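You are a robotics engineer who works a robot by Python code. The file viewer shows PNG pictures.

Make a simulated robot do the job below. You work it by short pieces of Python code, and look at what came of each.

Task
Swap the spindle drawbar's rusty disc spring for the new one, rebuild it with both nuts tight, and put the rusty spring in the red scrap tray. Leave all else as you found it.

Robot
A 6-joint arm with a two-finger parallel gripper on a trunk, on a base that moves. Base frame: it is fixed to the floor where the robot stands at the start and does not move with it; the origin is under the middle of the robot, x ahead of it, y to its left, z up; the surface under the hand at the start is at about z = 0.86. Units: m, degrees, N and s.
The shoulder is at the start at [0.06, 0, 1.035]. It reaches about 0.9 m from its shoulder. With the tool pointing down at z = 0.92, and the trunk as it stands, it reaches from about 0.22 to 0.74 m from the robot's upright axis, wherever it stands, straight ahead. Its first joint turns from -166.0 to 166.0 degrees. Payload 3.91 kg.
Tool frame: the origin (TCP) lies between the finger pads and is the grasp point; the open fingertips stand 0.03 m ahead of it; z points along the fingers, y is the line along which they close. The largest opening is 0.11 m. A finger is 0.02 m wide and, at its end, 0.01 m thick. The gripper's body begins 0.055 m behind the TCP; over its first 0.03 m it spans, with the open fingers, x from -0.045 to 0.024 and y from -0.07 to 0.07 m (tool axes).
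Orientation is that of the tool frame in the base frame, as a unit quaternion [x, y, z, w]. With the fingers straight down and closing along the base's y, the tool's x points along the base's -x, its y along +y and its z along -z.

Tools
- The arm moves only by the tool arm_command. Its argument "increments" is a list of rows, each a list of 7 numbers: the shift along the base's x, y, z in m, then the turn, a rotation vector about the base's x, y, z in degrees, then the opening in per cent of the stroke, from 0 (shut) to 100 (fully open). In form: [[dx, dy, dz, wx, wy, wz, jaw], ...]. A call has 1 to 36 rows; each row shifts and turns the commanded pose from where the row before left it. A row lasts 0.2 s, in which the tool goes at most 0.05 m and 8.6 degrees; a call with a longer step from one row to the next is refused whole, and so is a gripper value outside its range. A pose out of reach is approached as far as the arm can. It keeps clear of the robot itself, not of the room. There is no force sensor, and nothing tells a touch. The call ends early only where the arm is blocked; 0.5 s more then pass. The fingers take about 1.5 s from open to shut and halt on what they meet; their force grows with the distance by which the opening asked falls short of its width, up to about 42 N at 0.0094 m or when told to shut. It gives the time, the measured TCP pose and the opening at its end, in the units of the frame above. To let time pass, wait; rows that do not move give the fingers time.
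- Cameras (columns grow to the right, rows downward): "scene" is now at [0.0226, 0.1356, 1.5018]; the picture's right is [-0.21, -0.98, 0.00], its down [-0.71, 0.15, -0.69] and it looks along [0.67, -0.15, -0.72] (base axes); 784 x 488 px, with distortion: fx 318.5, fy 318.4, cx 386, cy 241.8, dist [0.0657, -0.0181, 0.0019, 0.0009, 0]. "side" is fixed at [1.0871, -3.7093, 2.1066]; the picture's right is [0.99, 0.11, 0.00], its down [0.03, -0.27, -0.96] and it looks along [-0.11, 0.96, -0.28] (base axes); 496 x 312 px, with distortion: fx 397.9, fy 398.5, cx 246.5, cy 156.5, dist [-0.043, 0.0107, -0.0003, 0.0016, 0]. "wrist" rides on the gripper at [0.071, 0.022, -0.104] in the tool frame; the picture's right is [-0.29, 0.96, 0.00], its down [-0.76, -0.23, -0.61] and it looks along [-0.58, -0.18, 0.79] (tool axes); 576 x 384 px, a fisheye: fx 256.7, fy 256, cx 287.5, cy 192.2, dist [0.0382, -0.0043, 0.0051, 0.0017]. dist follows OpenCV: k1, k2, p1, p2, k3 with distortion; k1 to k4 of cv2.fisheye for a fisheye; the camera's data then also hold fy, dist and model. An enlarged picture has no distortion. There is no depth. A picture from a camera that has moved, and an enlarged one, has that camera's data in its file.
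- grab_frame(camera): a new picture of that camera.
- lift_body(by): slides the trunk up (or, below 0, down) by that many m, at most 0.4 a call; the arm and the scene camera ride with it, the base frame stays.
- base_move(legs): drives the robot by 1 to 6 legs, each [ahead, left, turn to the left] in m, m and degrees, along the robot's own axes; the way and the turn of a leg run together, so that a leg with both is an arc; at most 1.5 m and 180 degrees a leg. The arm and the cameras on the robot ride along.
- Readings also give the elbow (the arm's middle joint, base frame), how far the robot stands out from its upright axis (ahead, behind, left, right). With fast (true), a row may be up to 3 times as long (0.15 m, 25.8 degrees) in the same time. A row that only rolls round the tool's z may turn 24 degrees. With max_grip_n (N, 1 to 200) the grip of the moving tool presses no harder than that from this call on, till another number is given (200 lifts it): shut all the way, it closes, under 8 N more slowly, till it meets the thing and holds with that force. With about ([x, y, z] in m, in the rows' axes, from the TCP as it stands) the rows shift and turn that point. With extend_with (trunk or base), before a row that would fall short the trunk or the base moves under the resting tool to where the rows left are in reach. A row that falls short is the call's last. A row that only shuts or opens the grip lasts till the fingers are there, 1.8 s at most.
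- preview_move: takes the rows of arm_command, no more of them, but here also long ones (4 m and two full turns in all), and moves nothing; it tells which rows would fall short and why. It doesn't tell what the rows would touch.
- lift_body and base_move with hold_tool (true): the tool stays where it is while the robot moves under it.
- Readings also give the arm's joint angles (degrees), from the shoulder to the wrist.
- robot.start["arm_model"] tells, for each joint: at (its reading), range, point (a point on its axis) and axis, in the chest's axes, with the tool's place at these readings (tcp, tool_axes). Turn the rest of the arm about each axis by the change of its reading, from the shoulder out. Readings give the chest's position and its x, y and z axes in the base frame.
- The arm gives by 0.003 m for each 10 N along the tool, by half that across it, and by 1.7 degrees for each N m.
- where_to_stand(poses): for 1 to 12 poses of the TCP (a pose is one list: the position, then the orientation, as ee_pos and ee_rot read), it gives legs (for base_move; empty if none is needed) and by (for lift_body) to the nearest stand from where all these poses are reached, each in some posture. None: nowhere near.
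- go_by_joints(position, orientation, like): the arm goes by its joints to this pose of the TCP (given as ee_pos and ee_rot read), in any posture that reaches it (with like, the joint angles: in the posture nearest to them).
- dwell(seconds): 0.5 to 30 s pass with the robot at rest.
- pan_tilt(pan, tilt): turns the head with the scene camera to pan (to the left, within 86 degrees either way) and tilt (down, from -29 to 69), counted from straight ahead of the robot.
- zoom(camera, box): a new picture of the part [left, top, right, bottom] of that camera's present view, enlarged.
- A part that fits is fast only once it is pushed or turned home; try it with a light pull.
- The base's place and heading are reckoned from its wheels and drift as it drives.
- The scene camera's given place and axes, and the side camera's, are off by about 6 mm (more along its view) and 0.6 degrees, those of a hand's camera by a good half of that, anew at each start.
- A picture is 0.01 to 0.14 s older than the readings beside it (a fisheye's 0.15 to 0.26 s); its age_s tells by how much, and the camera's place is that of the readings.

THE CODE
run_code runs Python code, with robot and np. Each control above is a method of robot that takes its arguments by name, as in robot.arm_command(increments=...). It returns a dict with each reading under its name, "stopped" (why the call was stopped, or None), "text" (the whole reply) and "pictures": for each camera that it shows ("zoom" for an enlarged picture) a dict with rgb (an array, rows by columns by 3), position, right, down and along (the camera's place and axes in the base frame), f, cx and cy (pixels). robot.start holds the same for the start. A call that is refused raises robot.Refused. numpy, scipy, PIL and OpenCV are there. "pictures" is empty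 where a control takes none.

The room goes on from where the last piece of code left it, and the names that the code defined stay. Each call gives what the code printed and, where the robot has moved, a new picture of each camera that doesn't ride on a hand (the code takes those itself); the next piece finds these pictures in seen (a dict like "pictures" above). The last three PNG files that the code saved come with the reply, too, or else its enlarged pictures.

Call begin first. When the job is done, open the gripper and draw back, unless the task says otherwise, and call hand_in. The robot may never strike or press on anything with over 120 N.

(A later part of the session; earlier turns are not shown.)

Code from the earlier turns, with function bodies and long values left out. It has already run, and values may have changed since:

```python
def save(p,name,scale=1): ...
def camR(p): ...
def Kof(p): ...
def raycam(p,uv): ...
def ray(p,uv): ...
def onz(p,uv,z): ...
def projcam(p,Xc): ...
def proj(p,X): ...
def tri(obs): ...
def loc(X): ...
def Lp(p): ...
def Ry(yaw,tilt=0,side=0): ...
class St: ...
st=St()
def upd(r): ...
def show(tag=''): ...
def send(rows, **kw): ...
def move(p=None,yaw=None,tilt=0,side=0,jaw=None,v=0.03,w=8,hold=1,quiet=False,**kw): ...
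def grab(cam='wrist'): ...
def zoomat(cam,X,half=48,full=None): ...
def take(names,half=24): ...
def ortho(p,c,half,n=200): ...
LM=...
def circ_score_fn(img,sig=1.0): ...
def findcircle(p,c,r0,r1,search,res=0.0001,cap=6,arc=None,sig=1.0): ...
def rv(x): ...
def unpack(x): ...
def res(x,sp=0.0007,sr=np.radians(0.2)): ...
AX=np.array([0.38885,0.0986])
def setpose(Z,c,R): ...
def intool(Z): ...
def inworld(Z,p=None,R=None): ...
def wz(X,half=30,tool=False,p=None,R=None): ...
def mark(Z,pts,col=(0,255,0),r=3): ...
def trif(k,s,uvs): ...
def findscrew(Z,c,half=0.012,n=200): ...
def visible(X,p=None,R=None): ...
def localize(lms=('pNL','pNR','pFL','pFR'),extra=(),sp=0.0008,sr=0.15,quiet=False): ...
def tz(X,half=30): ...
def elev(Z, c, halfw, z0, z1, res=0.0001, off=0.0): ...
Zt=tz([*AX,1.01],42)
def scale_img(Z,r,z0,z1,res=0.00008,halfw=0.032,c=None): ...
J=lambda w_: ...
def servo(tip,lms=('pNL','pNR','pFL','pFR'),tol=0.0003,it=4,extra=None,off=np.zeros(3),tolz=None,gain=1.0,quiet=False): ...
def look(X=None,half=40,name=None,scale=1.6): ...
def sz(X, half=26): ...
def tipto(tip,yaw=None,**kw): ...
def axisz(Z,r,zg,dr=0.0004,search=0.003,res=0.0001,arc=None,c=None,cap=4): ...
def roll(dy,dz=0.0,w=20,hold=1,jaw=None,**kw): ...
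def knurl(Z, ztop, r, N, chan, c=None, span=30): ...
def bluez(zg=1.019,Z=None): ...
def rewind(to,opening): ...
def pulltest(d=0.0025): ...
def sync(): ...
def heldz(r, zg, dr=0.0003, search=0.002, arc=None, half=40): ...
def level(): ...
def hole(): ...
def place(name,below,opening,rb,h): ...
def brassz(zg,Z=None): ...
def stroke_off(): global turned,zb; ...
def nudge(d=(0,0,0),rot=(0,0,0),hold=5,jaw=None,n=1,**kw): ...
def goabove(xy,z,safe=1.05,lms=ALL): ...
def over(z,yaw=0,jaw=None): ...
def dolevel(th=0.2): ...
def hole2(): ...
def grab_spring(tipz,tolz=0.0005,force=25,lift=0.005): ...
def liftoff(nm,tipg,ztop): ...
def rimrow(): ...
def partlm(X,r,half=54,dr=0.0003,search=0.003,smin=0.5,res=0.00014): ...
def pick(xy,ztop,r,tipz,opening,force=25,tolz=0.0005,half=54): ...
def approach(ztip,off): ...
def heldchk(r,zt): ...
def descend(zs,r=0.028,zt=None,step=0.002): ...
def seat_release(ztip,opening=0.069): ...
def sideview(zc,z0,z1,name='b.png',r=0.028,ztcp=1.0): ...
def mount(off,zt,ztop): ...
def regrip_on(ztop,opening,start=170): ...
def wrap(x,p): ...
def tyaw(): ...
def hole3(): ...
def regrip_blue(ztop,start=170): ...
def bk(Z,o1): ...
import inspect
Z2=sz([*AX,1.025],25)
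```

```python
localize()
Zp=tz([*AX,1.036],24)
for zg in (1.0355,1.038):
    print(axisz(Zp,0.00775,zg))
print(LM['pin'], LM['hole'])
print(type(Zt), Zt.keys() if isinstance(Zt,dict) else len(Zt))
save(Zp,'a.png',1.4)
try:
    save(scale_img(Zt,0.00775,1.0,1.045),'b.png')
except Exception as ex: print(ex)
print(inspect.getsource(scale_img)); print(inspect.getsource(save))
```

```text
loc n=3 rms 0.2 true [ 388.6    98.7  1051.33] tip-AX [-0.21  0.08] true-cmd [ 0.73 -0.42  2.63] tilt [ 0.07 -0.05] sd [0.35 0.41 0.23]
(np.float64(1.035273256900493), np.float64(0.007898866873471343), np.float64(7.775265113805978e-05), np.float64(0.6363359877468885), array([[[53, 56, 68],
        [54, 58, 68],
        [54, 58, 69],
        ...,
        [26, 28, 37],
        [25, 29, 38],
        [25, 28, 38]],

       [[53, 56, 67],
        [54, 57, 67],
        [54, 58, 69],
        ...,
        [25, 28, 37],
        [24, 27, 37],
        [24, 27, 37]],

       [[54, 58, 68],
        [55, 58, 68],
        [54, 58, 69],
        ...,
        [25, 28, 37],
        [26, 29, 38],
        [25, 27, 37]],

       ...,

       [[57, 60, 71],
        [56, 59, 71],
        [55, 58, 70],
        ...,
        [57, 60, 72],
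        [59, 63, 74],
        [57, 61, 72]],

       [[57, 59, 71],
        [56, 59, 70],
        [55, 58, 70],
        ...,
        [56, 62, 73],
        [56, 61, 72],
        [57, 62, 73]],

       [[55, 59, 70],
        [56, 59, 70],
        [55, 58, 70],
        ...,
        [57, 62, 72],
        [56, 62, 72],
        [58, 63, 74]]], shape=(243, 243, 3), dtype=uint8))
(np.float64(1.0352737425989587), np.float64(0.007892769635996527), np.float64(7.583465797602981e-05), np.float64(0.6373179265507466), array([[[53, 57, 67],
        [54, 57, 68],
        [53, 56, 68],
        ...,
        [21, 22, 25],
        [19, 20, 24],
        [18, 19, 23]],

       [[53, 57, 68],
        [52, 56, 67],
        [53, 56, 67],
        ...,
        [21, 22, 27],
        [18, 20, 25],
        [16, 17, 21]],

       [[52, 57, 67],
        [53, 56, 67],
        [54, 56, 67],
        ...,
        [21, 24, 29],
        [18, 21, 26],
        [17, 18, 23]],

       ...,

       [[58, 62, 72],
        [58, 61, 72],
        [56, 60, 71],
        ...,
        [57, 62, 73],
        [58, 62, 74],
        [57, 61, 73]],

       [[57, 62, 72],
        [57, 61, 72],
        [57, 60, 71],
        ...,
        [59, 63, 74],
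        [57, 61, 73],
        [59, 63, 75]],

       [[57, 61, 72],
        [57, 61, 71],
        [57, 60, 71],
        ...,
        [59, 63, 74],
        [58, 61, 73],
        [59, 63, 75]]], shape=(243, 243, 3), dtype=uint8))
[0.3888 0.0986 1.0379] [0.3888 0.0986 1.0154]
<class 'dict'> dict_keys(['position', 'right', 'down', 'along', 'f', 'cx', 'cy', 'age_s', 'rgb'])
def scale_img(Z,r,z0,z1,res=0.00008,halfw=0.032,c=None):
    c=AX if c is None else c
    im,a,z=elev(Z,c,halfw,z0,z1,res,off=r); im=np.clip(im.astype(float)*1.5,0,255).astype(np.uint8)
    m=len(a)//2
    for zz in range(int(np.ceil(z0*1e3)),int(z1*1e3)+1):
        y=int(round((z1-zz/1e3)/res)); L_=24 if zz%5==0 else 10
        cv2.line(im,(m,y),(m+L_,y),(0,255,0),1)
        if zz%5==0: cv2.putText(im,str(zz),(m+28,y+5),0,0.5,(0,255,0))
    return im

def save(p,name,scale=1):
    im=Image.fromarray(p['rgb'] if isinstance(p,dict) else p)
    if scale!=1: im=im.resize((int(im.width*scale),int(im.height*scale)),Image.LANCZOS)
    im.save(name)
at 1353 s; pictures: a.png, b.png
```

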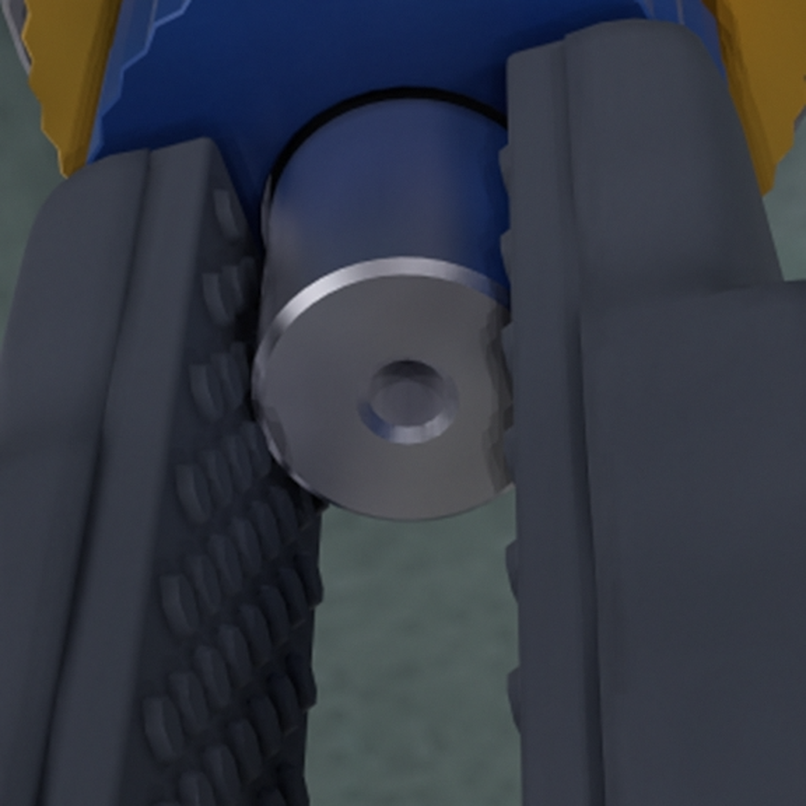

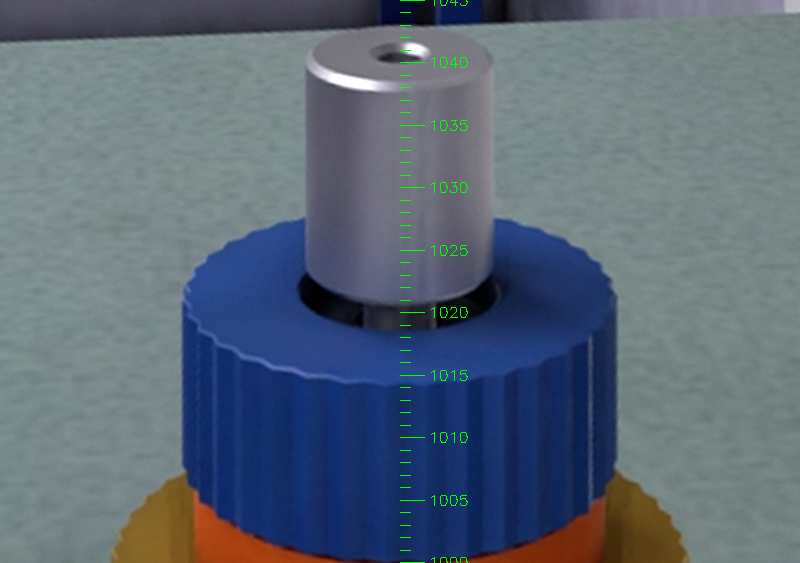

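```python
nudge([0,0,0.0015],n=2,hold=5); localize(); show()
nudge(jaw=J(0.03),hold=6); localize(); show()
Zp=tz([*AX,1.036],24)
print(axisz(Zp,0.00775,1.036)[:4])
robot.dwell(seconds=2)
Zp=tz([*AX,1.036],24)
print(axisz(Zp,0.00775,1.036)[:4])
save(Zp,'a.png',1.4)
Z2=sz([*AX,1.025],25); save(Z2,'b.png',1.2)
```

```text
loc n=3 rms 0.2 true [ 388.79   98.61 1051.32] tip-AX [-0.08 -0.01] true-cmd [ 0.91 -0.51  1.13] tilt [-0.03 -0.03] sd [0.35 0.4  0.23]
 t1354.0 p [0.3889 0.098  1.0511] err mm [ 1.1 -1.1  0.9] yaw -0.1 rerr [-0.11  0.03 -0.12] w 14.6 j7 16.7 
  loc n=3 rms 0.2 true [ 388.02   99.33 1050.11] tip-AX [-0.84  0.72] true-cmd [ 0.14  0.21 -0.08] tilt [-0.02 -0.03] sd [0.35 0.41 0.23]
 t1355.8 p [0.3878 0.0985 1.0499] err mm [-0.1 -0.6 -0.3] yaw -0.1 rerr [-0.11  0.03 -0.12] w 30.7 j7 16.8 
(np.float64(1.0352922488055263), np.float64(0.007764256127470772), np.float64(0.00012109954404616101), np.float64(0.7589279094527607))
(np.float64(1.0353664734175472), np.float64(0.007770827598381196), np.float64(0.0001419855452896848), np.float64(0.7784438751172025))
at 1358 s; pictures: scene, side, a.png, b.png
```

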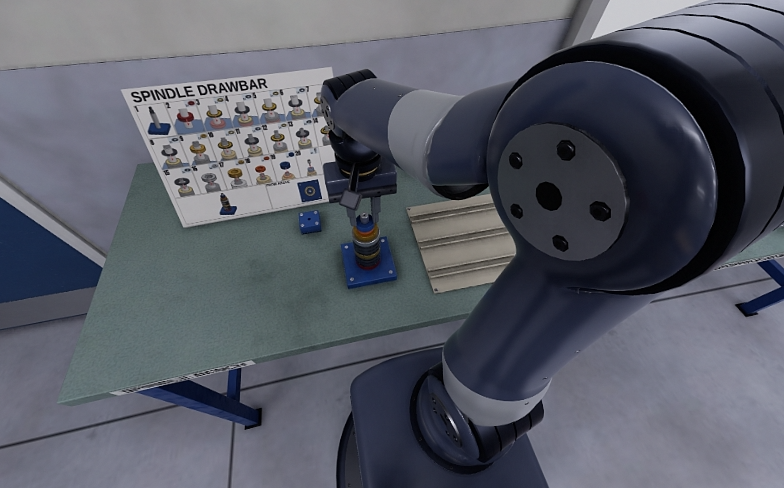

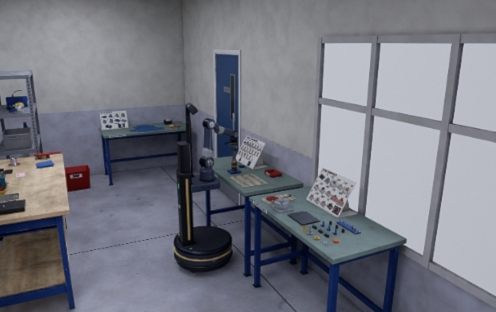

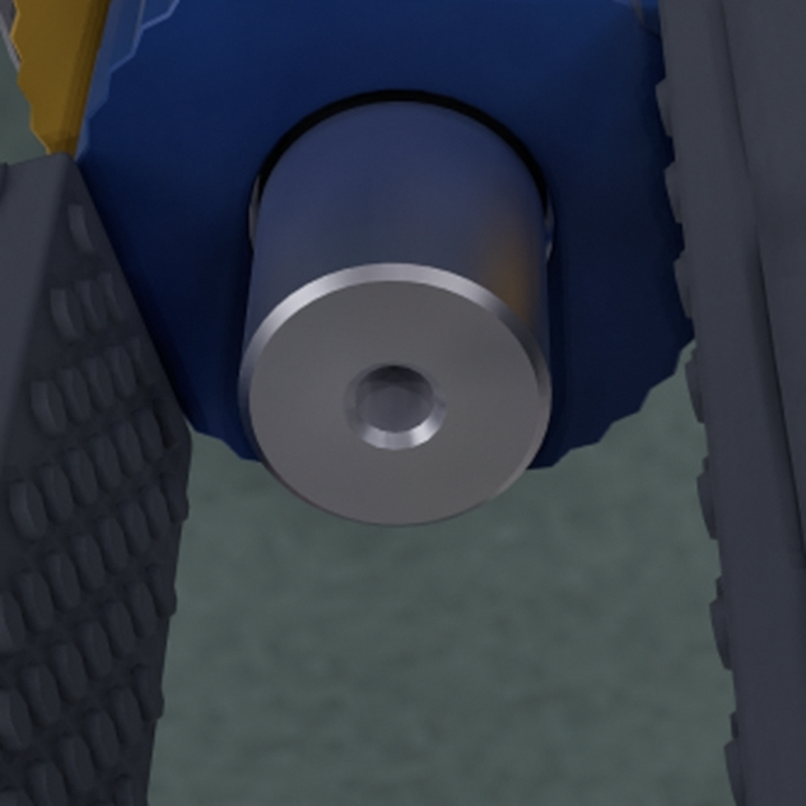

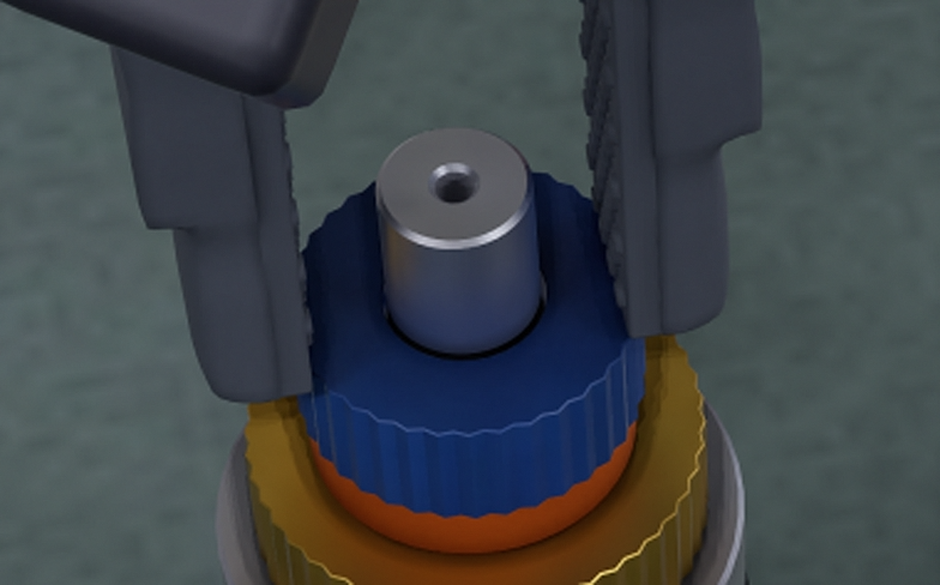

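```python
sync()
tipto([*st.cp[:2],1.07],hold=1,v=0.015)
S=grab('scene')
for px in [(228,203),(183,226),(311,166),(122,89),(310,188)]:
    d=ray(S,px); print(px, np.round(S['position'],3), np.round(d,3))
```

```text
t1359.0 p [0.3884 0.0996 1.1014] err mm [0.3 0.2 1.4] yaw -0.1 rerr [-0.11  0.03 -0.12] w 30.7 j7 16.8 
(228, 203) [0.014 0.139 1.49 ] [[ 0.679  0.303 -0.669]]
(183, 226) [0.014 0.139 1.49 ] [[ 0.619  0.409 -0.67 ]]
(311, 166) [0.014 0.139 1.49 ] [[ 0.759  0.066 -0.647]]
(122, 89) [0.014 0.139 1.49 ] [[ 0.807  0.429 -0.406]]
(310, 188) [0.014 0.139 1.49 ] [[ 0.717  0.081 -0.693]]
at 1359 s; pictures: scene, side
```

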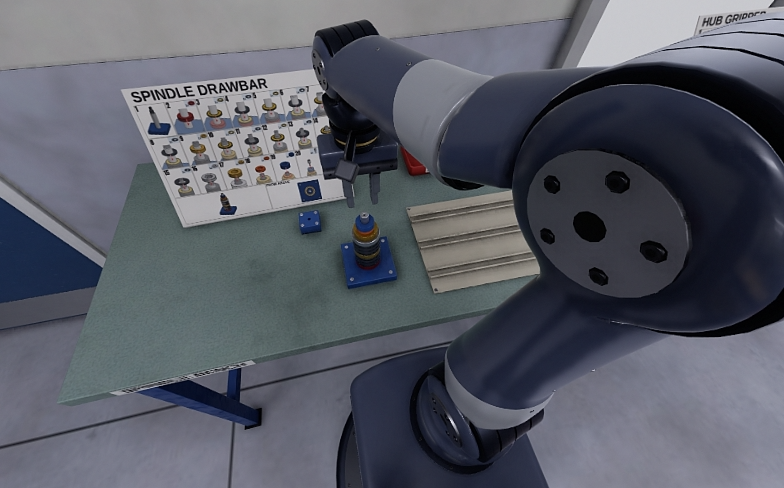

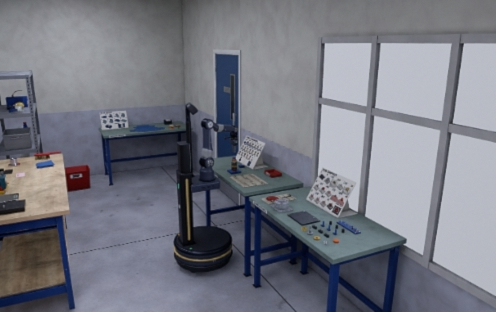

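```python
Za=robot.zoom(camera='scene',box=[198,184,262,224])['pictures']['zoom']; save(Za,'a.png',1.3)
Zb=robot.zoom(camera='scene',box=[270,146,334,186])['pictures']['zoom']; save(Zb,'b.png',1.3)
for px,z in [((183,226),0.862),((228,203),0.89),((311,166),0.95)]:
    print(px,onz(S,px,z))
```

```text
(183, 226) [0.5953 0.5223 0.862 ]
(228, 203) [0.6232 0.4101 0.89  ]
(311, 166) [0.6481 0.1938 0.95  ]
at 1359 s; pictures: a.png, b.png
```

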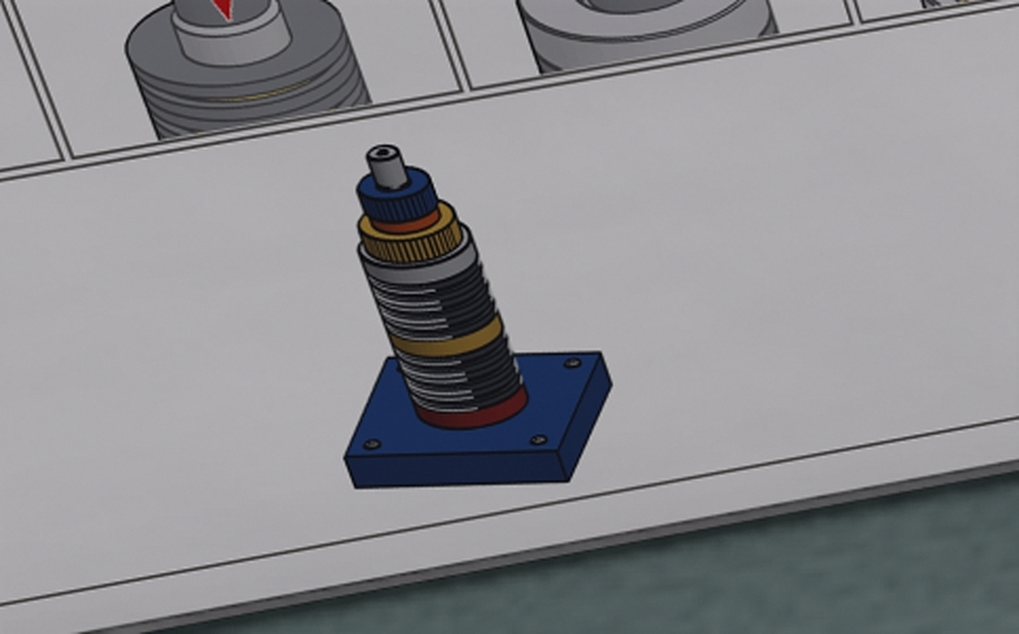

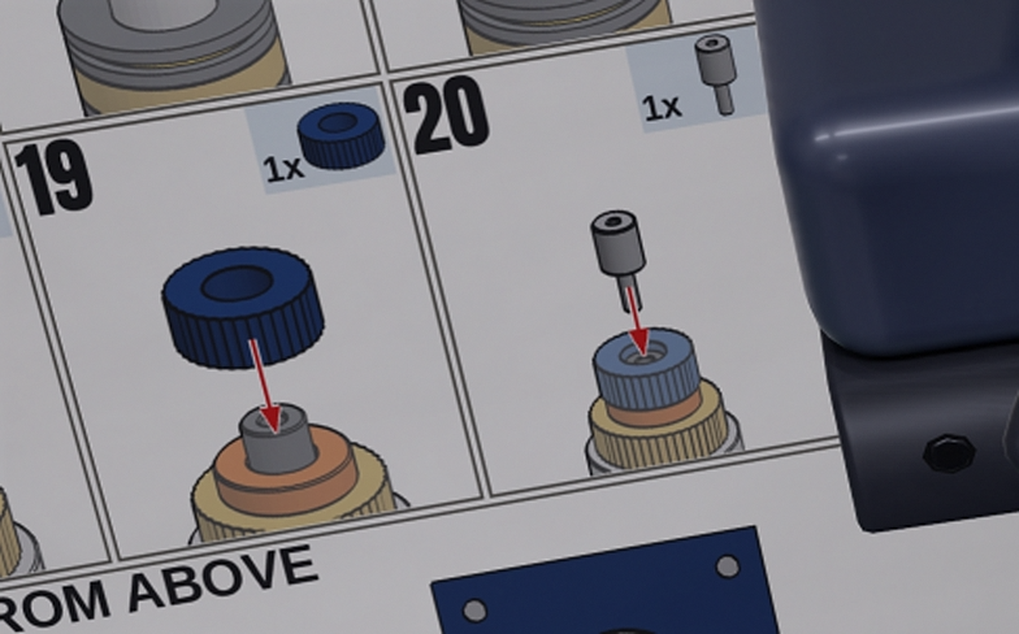

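```python
move([0.42,0.2,1.10],0,jaw=80,hold=0,quiet=True)
move([0.53,0.39,1.06],0,hold=0,quiet=True)
move([0.54,0.39,1.01],0,hold=5)
W=grab(); save(W,'a.png',1.5)
Zf=zoomat('wrist',[0.6232,0.4101,0.90],48); save(Zf,'b.png',1.7)
```

```text
t1364.5 p [0.5378 0.39   1.0096] err mm [-2.2  0.  -0.4] yaw -0.1 rerr [ 0.03  0.11 -0.12] w 87.9 j7 39.2
at 1365 s; pictures: scene, side, a.png, b.png
```

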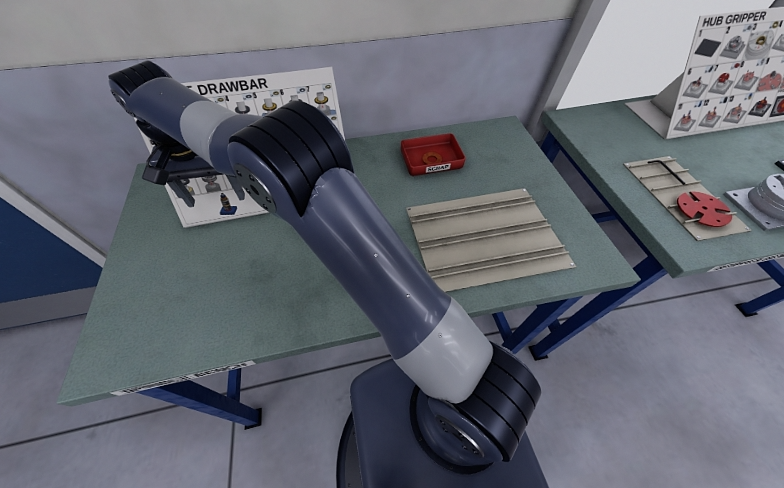

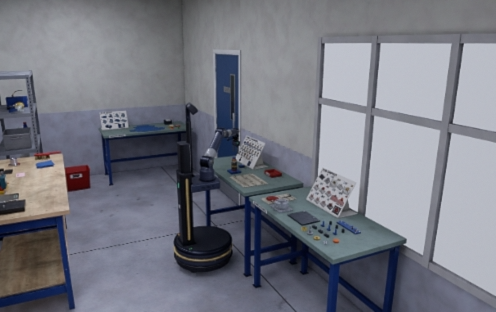

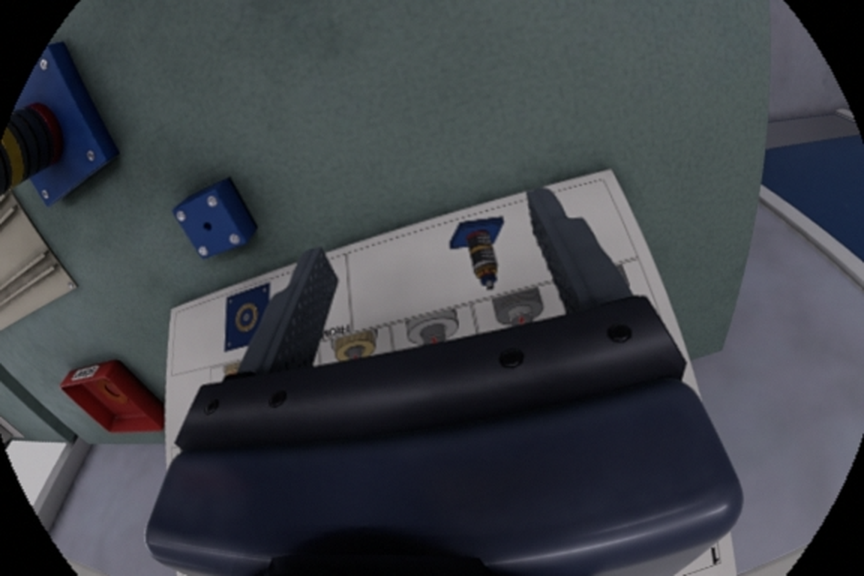

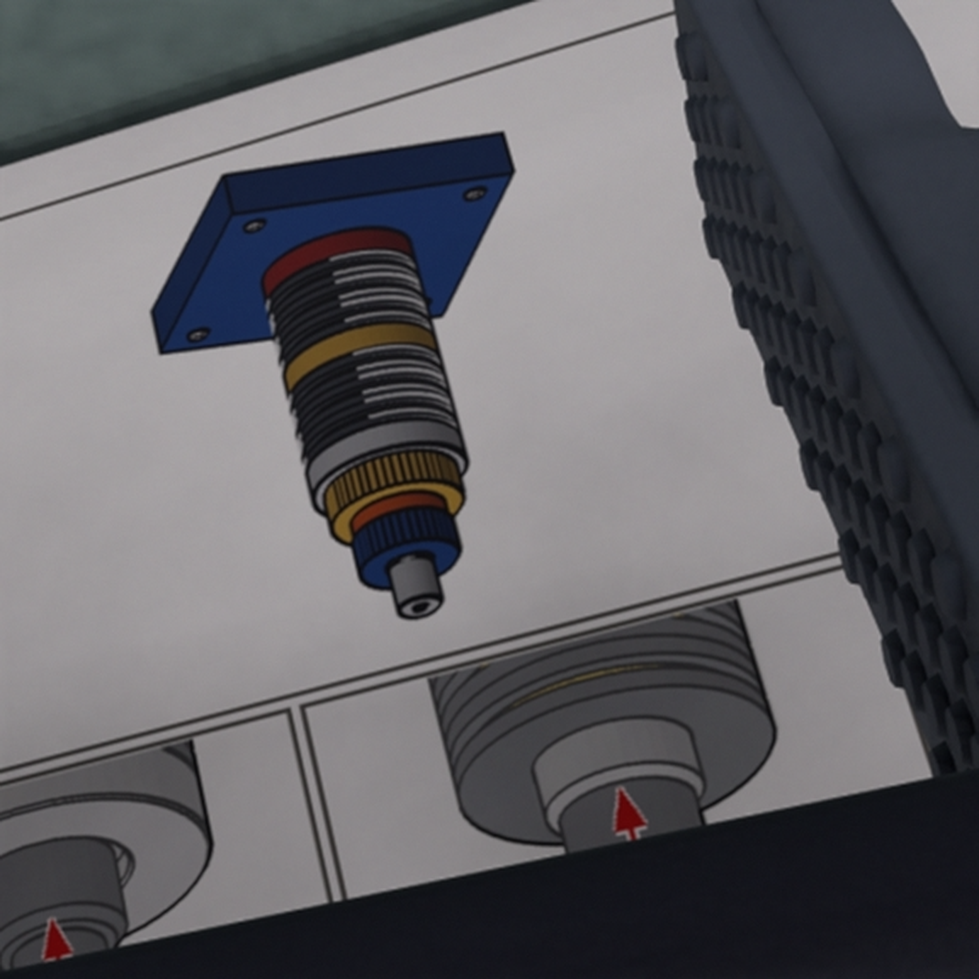

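```python
print({k:v for k,v in st.r.items() if k not in('text','pictures')})
# board plane from two views
Sz=Lp(Za)
def tri2(p1,u1,p2,u2):
    o1=np.array(p1['position']);o2=np.array(p2['position']);d1=ray(p1,u1)[0];d2=ray(p2,u2)[0]
    t=np.linalg.lstsq(np.c_[d1,-d2],o2-o1,rcond=None)[0]
    return (o1+t[0]*d1+o2+t[1]*d2)/2, np.linalg.norm(o1+t[0]*d1-o2-t[1]*d2)
Pp,err=tri2(Sz,np.array([383,152])/1.3,Zf,np.array([420,607])/1.7); print(Pp,err)
Pq,err=tri2(Sz,np.array([356,488])/1.3,Zf,np.array([503,132])/1.7); print(Pq,err)
Pr,err=tri2(Sz,np.array([569,481])/1.3,Zf,np.array([224,175])/1.7); print(Pr,err)
acc=[]
for k in range(6):
    Zk=robot.zoom(camera='wrist',box=[300,158,348,206])['pictures']['zoom']; acc.append(Zk['rgb'].astype(float))
Zk=Lp(Zk); Zk['rgb']=np.mean(acc,0).astype(np.uint8)
save(np.clip(Zk['rgb'][::-1,::-1]*1.6,0,255).astype(np.uint8),'a.png',1.7)
```

```text
{'stopped': None, 't': 1364.5, 'ee_pos': [0.5006, 0.4298, 1.0096], 'ee_rot': [-0.272, 0.962, 0.0, -0.001], 'width': 0.0879, 'joint angles': [-39.0, 55.2, 0.0, 38.5, 0.2, 86.2, 39.2], 'elbow': [0.3922, 0.1134, 1.268], "joints allow a turn about the tool's z of": [130.0, -210.0], 'trunk travel left (down, up)': [-0.475, 0.115], 'robot x, y, heading': [0.248, -0.1846, 31.7], 'stands out': [0.593, 0.296, 0.449, 0.296], 'chest position': [0.2479, -0.1823, 1.0352], 'chest axes': [[0.8504, 0.5262, -0.0009], [-0.5262, 0.8504, -0.0014], [0.0, 0.0017, 1.0]], 'head pan, tilt': [-12.0, 54.9]}
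[0.607  0.4036 0.9382] 0.0013711568988639597
[0.5848 0.4226 0.8944] 0.002340978535951006
[0.5856 0.3944 0.8872] 0.0009931504836043783
at 1365 s; pictures: a.png
```

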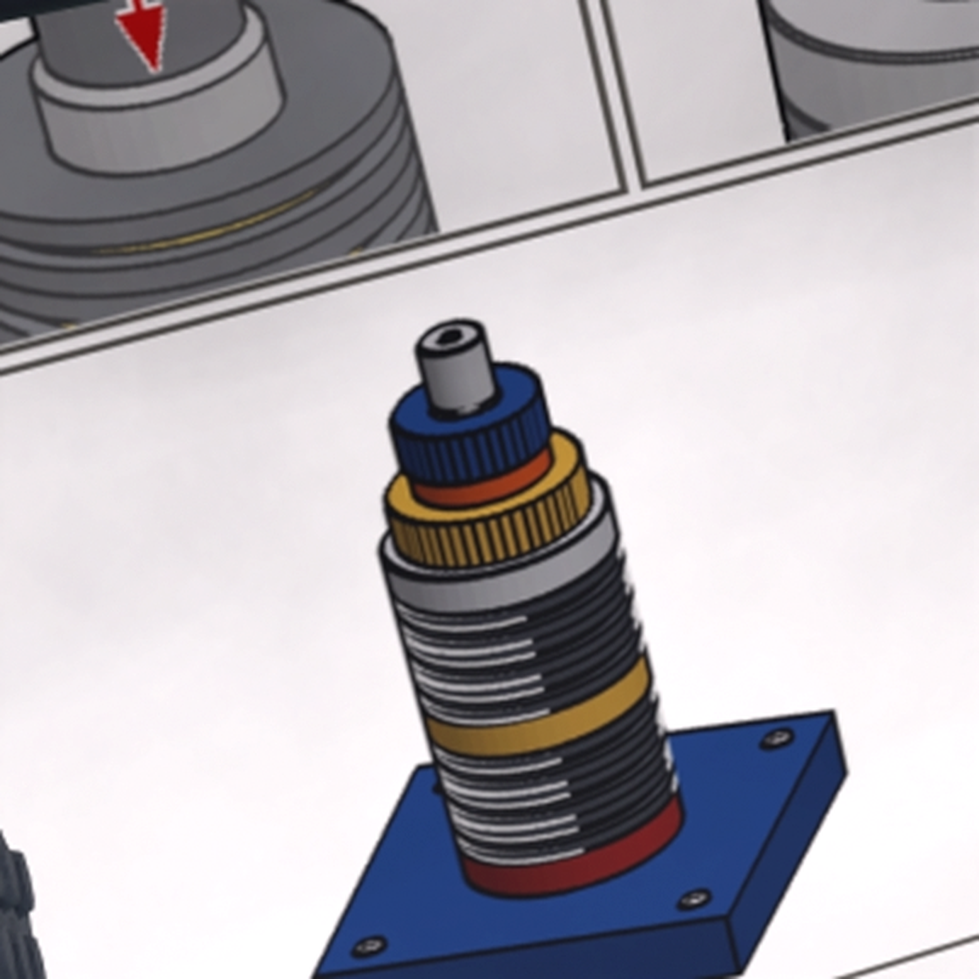

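```python
move([0.52,0.39,1.11],0,hold=0,quiet=True)
move([*AX,1.11],0,jaw=J(0.03),hold=2,quiet=True,v=0.025)
tipto([*AX,1.05],0,hold=6,v=0.012)
localize(); sync()
servo([*AX,1.0235],tol=0.0004,tolz=0.0007,gain=0.7,it=7)
Zp=tz([*AX,1.036],24)
print(axisz(Zp,0.00775,1.036)[:4]); save(Zp,'a.png',1.2)
```

```text
t1371.4 p [0.3895 0.098  1.0801] err mm [ 0.6 -0.6  0.1] yaw -0.0 rerr [-0.14 -0.08 -0.01] w 30.2 j7 16.6 
  loc n=3 rms 0.2 true [ 389.18   98.3  1080.45] tip-AX [ 0.38 -0.33] true-cmd [ 0.33 -0.3   0.45] tilt [ 0.09 -0.06] sd [0.4  0.45 0.25]
  servo n=3 err [ -0.38   0.33 -26.96] tilt [ 0.09 -0.07]
  servo n=3 err [ 0.1  -0.37 -7.87] tilt [ 0.03 -0.12]
  servo n=3 err [-0.12 -0.09 -2.01] tilt [ 0.06 -0.19]
  servo n=3 err [-0.17  0.8  -1.15] tilt [ 0.08 -0.14]
  servo n=3 err [-0.64  0.01  0.37] tilt [ 0.04 -0.19]
  servo n=3 err [ 0.47  0.24 -0.27] tilt [ 0.13 -0.16]
  servo n=3 err [ 0.46  0.25 -0.3 ] tilt [ 0.13 -0.16]
  servo n=3 err [ 0.47  0.24 -0.3 ] tilt [ 0.13 -0.16]
(np.float64(1.035013330680026), np.float64(0.00778706433446361), np.float64(5.7704019743862634e-05), np.float64(0.7720407436339247))
at 1381 s; pictures: scene, side, a.png
```

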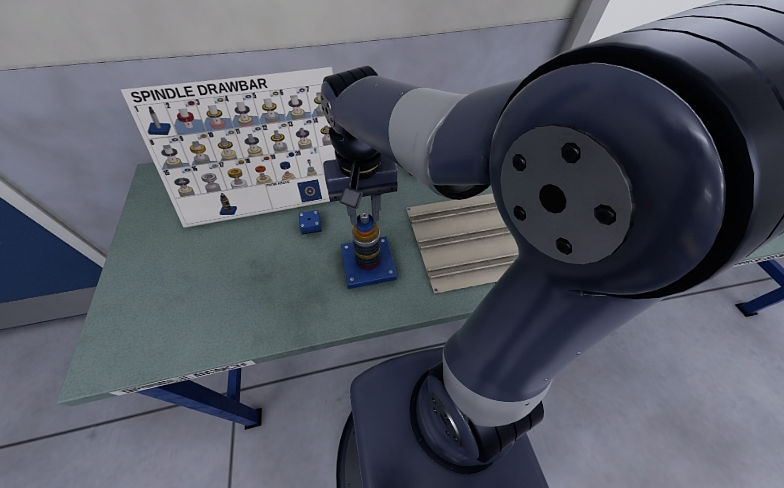

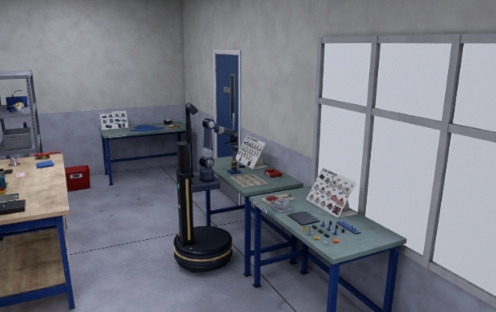

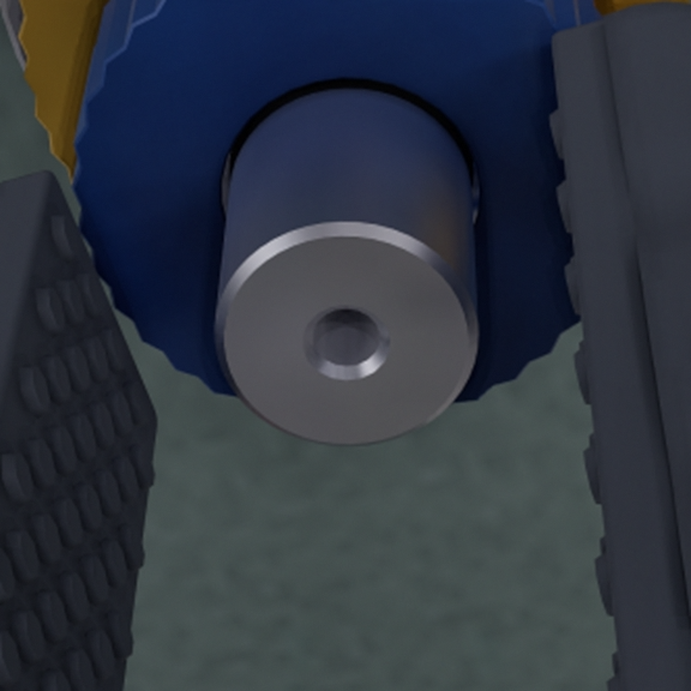

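```python
nudge(jaw=0,hold=8,max_grip_n=25); localize(); show()
def pinz():
    localize(quiet=True); Zp=tz([*AX,1.037],24); return axisz(Zp,0.00775,1.0365)[0],Zp
z0,Zp=pinz(); tip0=st.tip[2]; print('pin',z0,'tip',tip0,'true-cmd',st.tp[2]-st.cp[2])
for k in range(12):
    nudge([0,0,0.0007],hold=4)
    zp,Zp=pinz(); print(k,'pin %.2f'%(zp*1e3),'tip rise %.2f'%((st.tip[2]-tip0)*1e3),'true-cmd %.2f'%((st.tp[2]-st.cp[2])*1e3),'w %.1f'%(st.w*1e3))
    if zp>1.0371 or st.tip[2]-tip0>0.0026: break
save(Zp,'a.png',1.2)
Z2=sz([*AX,1.025],25); save(Z2,'b.png',1.2)
```

```text
loc n=3 rms 0.2 true [ 388.4    98.65 1053.33] tip-AX [-0.32 -0.05] true-cmd [-0.59 -0.47 -0.38] tilt [ 0.24 -0.18] sd [0.36 0.39 0.23]
 t1383.1 p [0.3879 0.0989 1.0529] err mm [-1.  -0.2 -0.8] yaw -0.0 rerr [-0.17 -0.19 -0.01] w 14.6 j7 16.7 
pin 1.0352367605418722 tip 1.0233409872625259 true-cmd -0.0003709601742487578
0 pin 1035.22 tip rise -0.00 true-cmd -1.07 w 14.6
1 pin 1035.96 tip rise -0.01 true-cmd -1.78 w 14.6
2 pin 1035.90 tip rise -0.04 true-cmd -2.51 w 14.6
3 pin 1036.29 tip rise 0.14 true-cmd -3.03 w 14.6
4 pin 1036.30 tip rise 0.15 true-cmd -3.72 w 14.6
5 pin 1037.90 tip rise 1.37 true-cmd -3.20 w 14.6
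at 1390 s; pictures: scene, side, a.png, b.png
```

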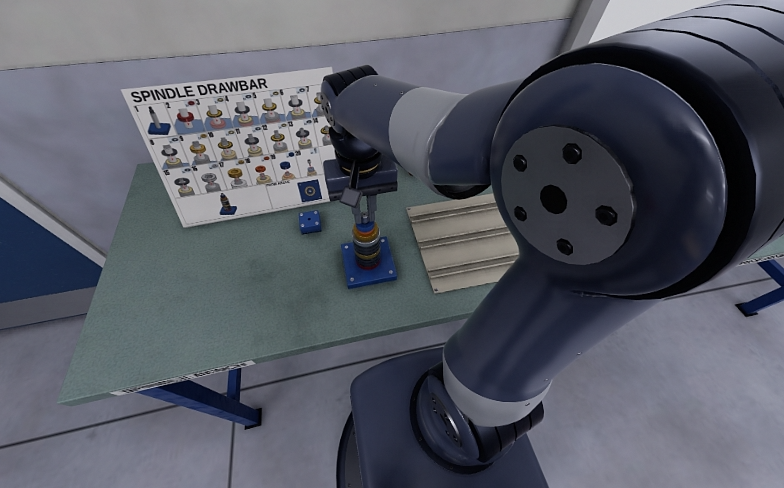

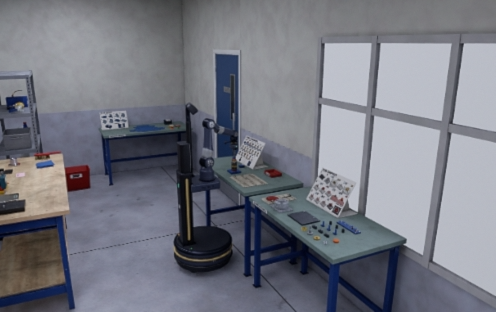

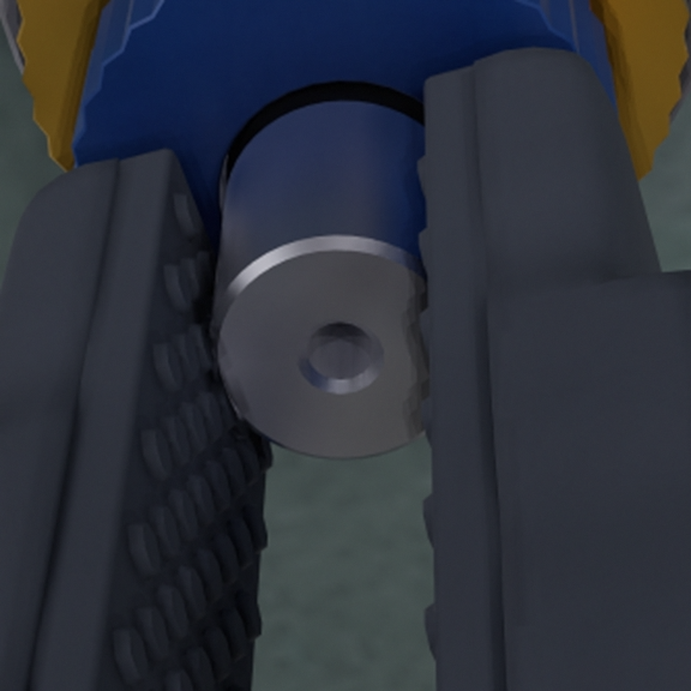

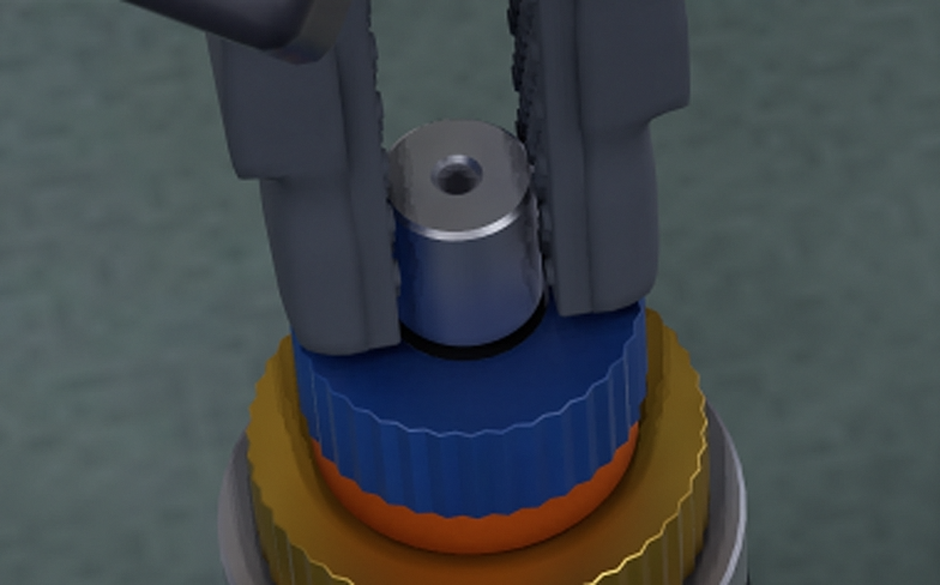

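```python
for k in range(6):
    nudge([0,0,0.0005],hold=4)
    zp,Zp=pinz(); print(k,'pin %.2f'%(zp*1e3),'tip rise %.2f'%((st.tip[2]-tip0)*1e3),'true-cmd',np.round((st.tp-st.cp)*1e3,2),'w %.1f'%(st.w*1e3))
    if st.tip[2]-tip0>0.0020: break
nudge([0,0,-0.002],n=2,hold=4); zp,Zp=pinz(); print('unloaded: pin %.2f'%(zp*1e3),'tip rise %.2f'%((st.tip[2]-tip0)*1e3))
nudge(jaw=J(0.03),hold=6); zp,Zp=pinz(); print('released: pin %.2f'%(zp*1e3))
save(Zp,'a.png',1.2)
Z2=sz([*AX,1.025],25); save(Z2,'b.png',1.2)
```

```text
0 pin 1038.63 tip rise 2.48 true-cmd [ 0.21 -0.77 -2.59] w 14.6
unloaded: pin 1039.42 tip rise 2.41
released: pin 1038.65
at 1394 s; pictures: scene, side, a.png, b.png
```

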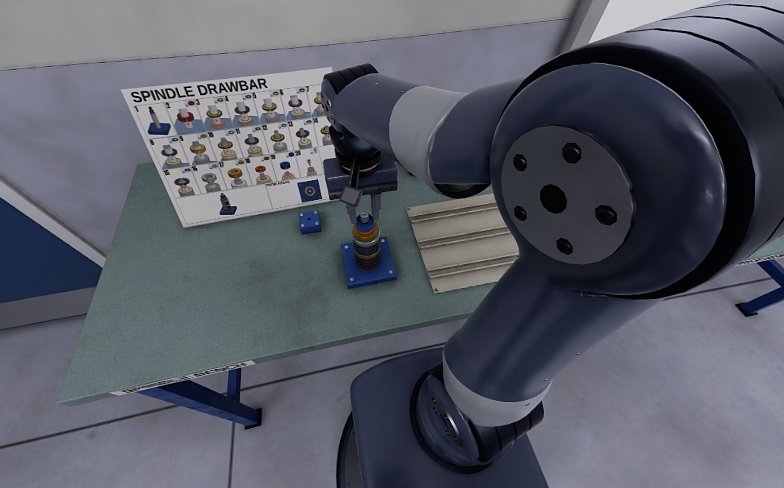

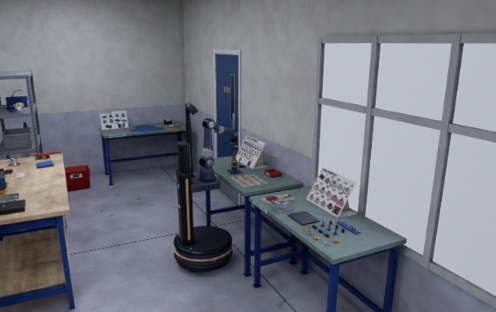

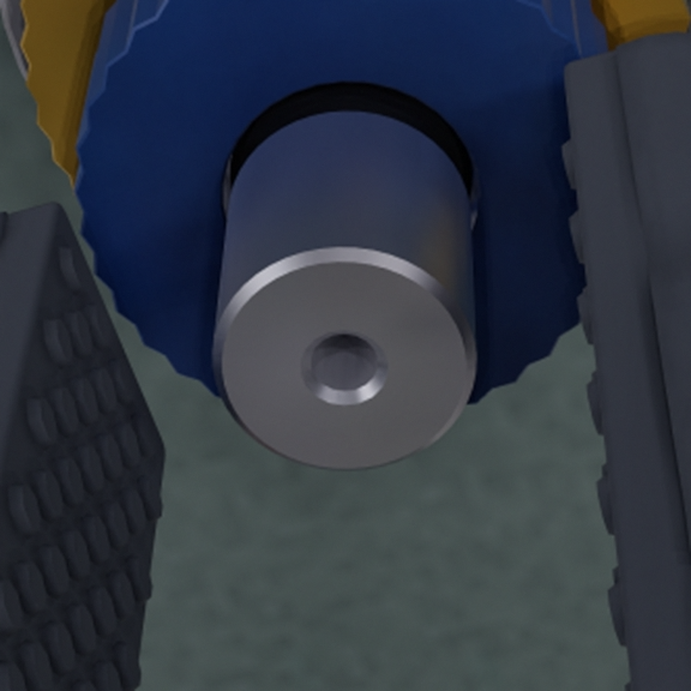

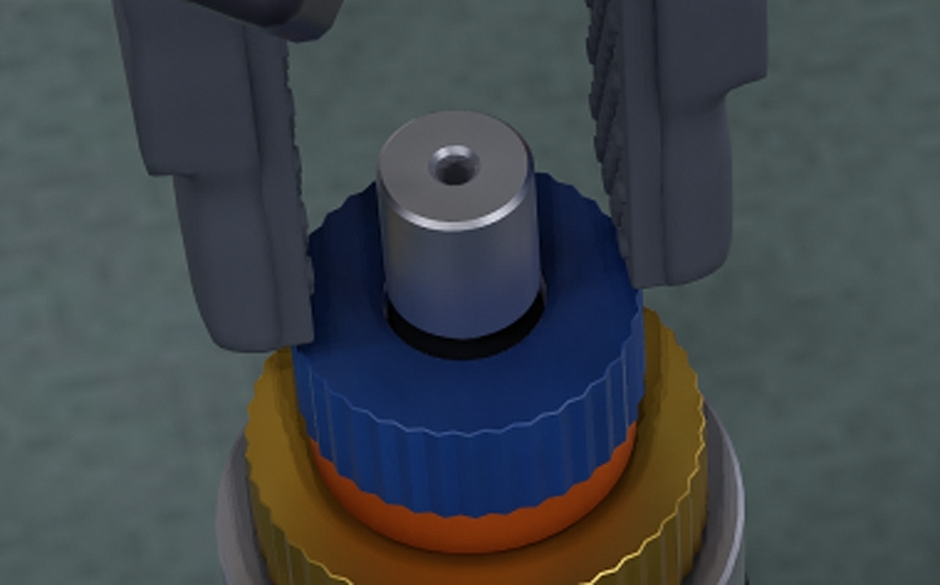

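```python
sync()
tipto([*st.cp[:2],1.075],hold=0,quiet=True,v=0.015)
move([0.389,-0.02,1.105],0,0,hold=0,quiet=True)
move([0.389,-0.02,1.09],90,0,hold=0,quiet=True)
print(np.round(Zt['position'],4))
move([0.389,-0.01,1.03],90,30,hold=6,quiet=True,v=0.02,w=6); localize(); sync()
Zend=tz([*AX,1.02],42); print(np.round(Zend['position'],4))
a_=scale_img(Zt,0.00775,1.0,1.048); b_=scale_img(Zend,0.00775,1.0,1.048)
save(np.hstack([a_[:,130:670],b_[:,130:670]]),'a.png',1.2)
print(axisz(Zt,0.00775,1.0379)[:4],axisz(Zend,0.00775,1.0379)[:4])
```

```text
[ 0.3616 -0.133   1.1133]
  loc n=3 rms 0.1 true [ 385.92   -8.66 1029.57] tip-AX [ -2.99 -92.33] true-cmd [-3.08  1.34 -0.43] tilt [-0.12 28.52] sd [0.31 0.24 0.29]
[ 0.3596 -0.1312  1.0875]
(np.float64(1.0383394774349917), np.float64(0.007210729468898009), np.float64(5.3534322218772334e-05), np.float64(0.5173952268513867)) (np.float64(1.0380929481570043), np.float64(0.007288265499469647), np.float64(0.00286475480174618), np.float64(0.08838369489140466))
at 1402 s; pictures: scene, side, a.png
```

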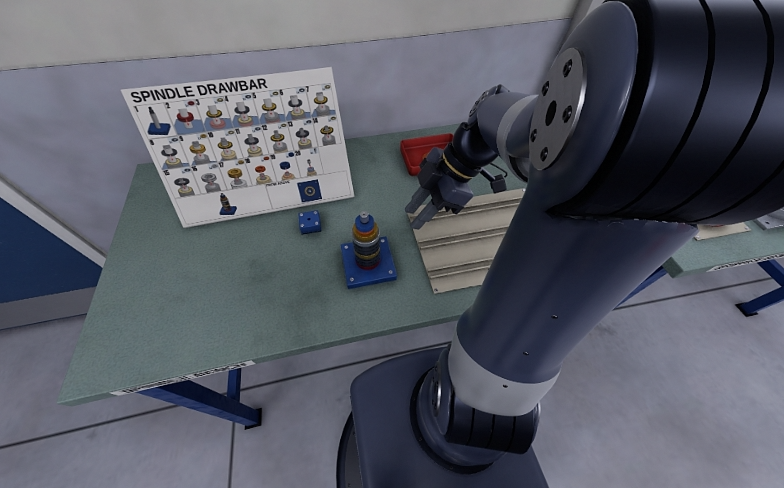

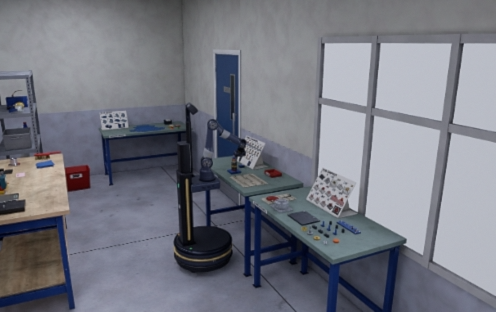

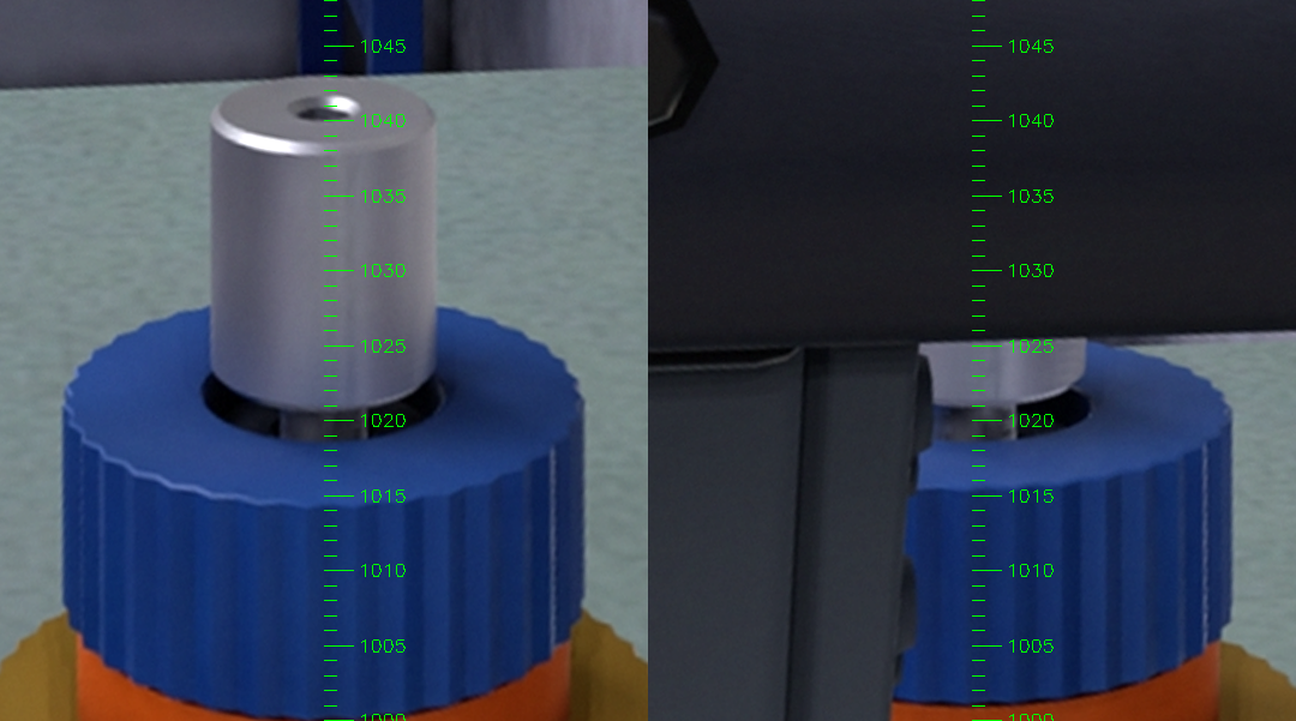

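```python
move([0.391,-0.012,1.056],90,30,jaw=100,hold=8,quiet=True,v=0.02,w=6); localize(); sync()
Zend=tz([*AX,1.02],42); print(np.round(Zend['position'],4))
a_=scale_img(Zt,0.00775,1.0,1.048); b_=scale_img(Zend,0.00775,1.0,1.048)
save(np.hstack([a_[:,130:670],b_[:,130:670]]),'a.png',1.2)
print(axisz(Zt,0.00775,1.0379)[:4],axisz(Zend,0.00775,1.0379)[:4])
```

```text
loc n=4 rms 0.3 true [ 391.24  -13.28 1055.8 ] tip-AX [  2.38 -96.92] true-cmd [ 0.24 -1.28 -0.2 ] tilt [-0.02 28.57] sd [0.3  0.23 0.3 ]
[ 0.3648 -0.1359  1.1136]
(np.float64(1.0383394774349917), np.float64(0.007210729468898009), np.float64(5.3534322218772334e-05), np.float64(0.5173952268513867)) (np.float64(1.0388243546000933), np.float64(0.007218194246840689), np.float64(0.00016910640164848983), np.float64(0.6108099882476629))
at 1404 s; pictures: scene, side, a.png
```

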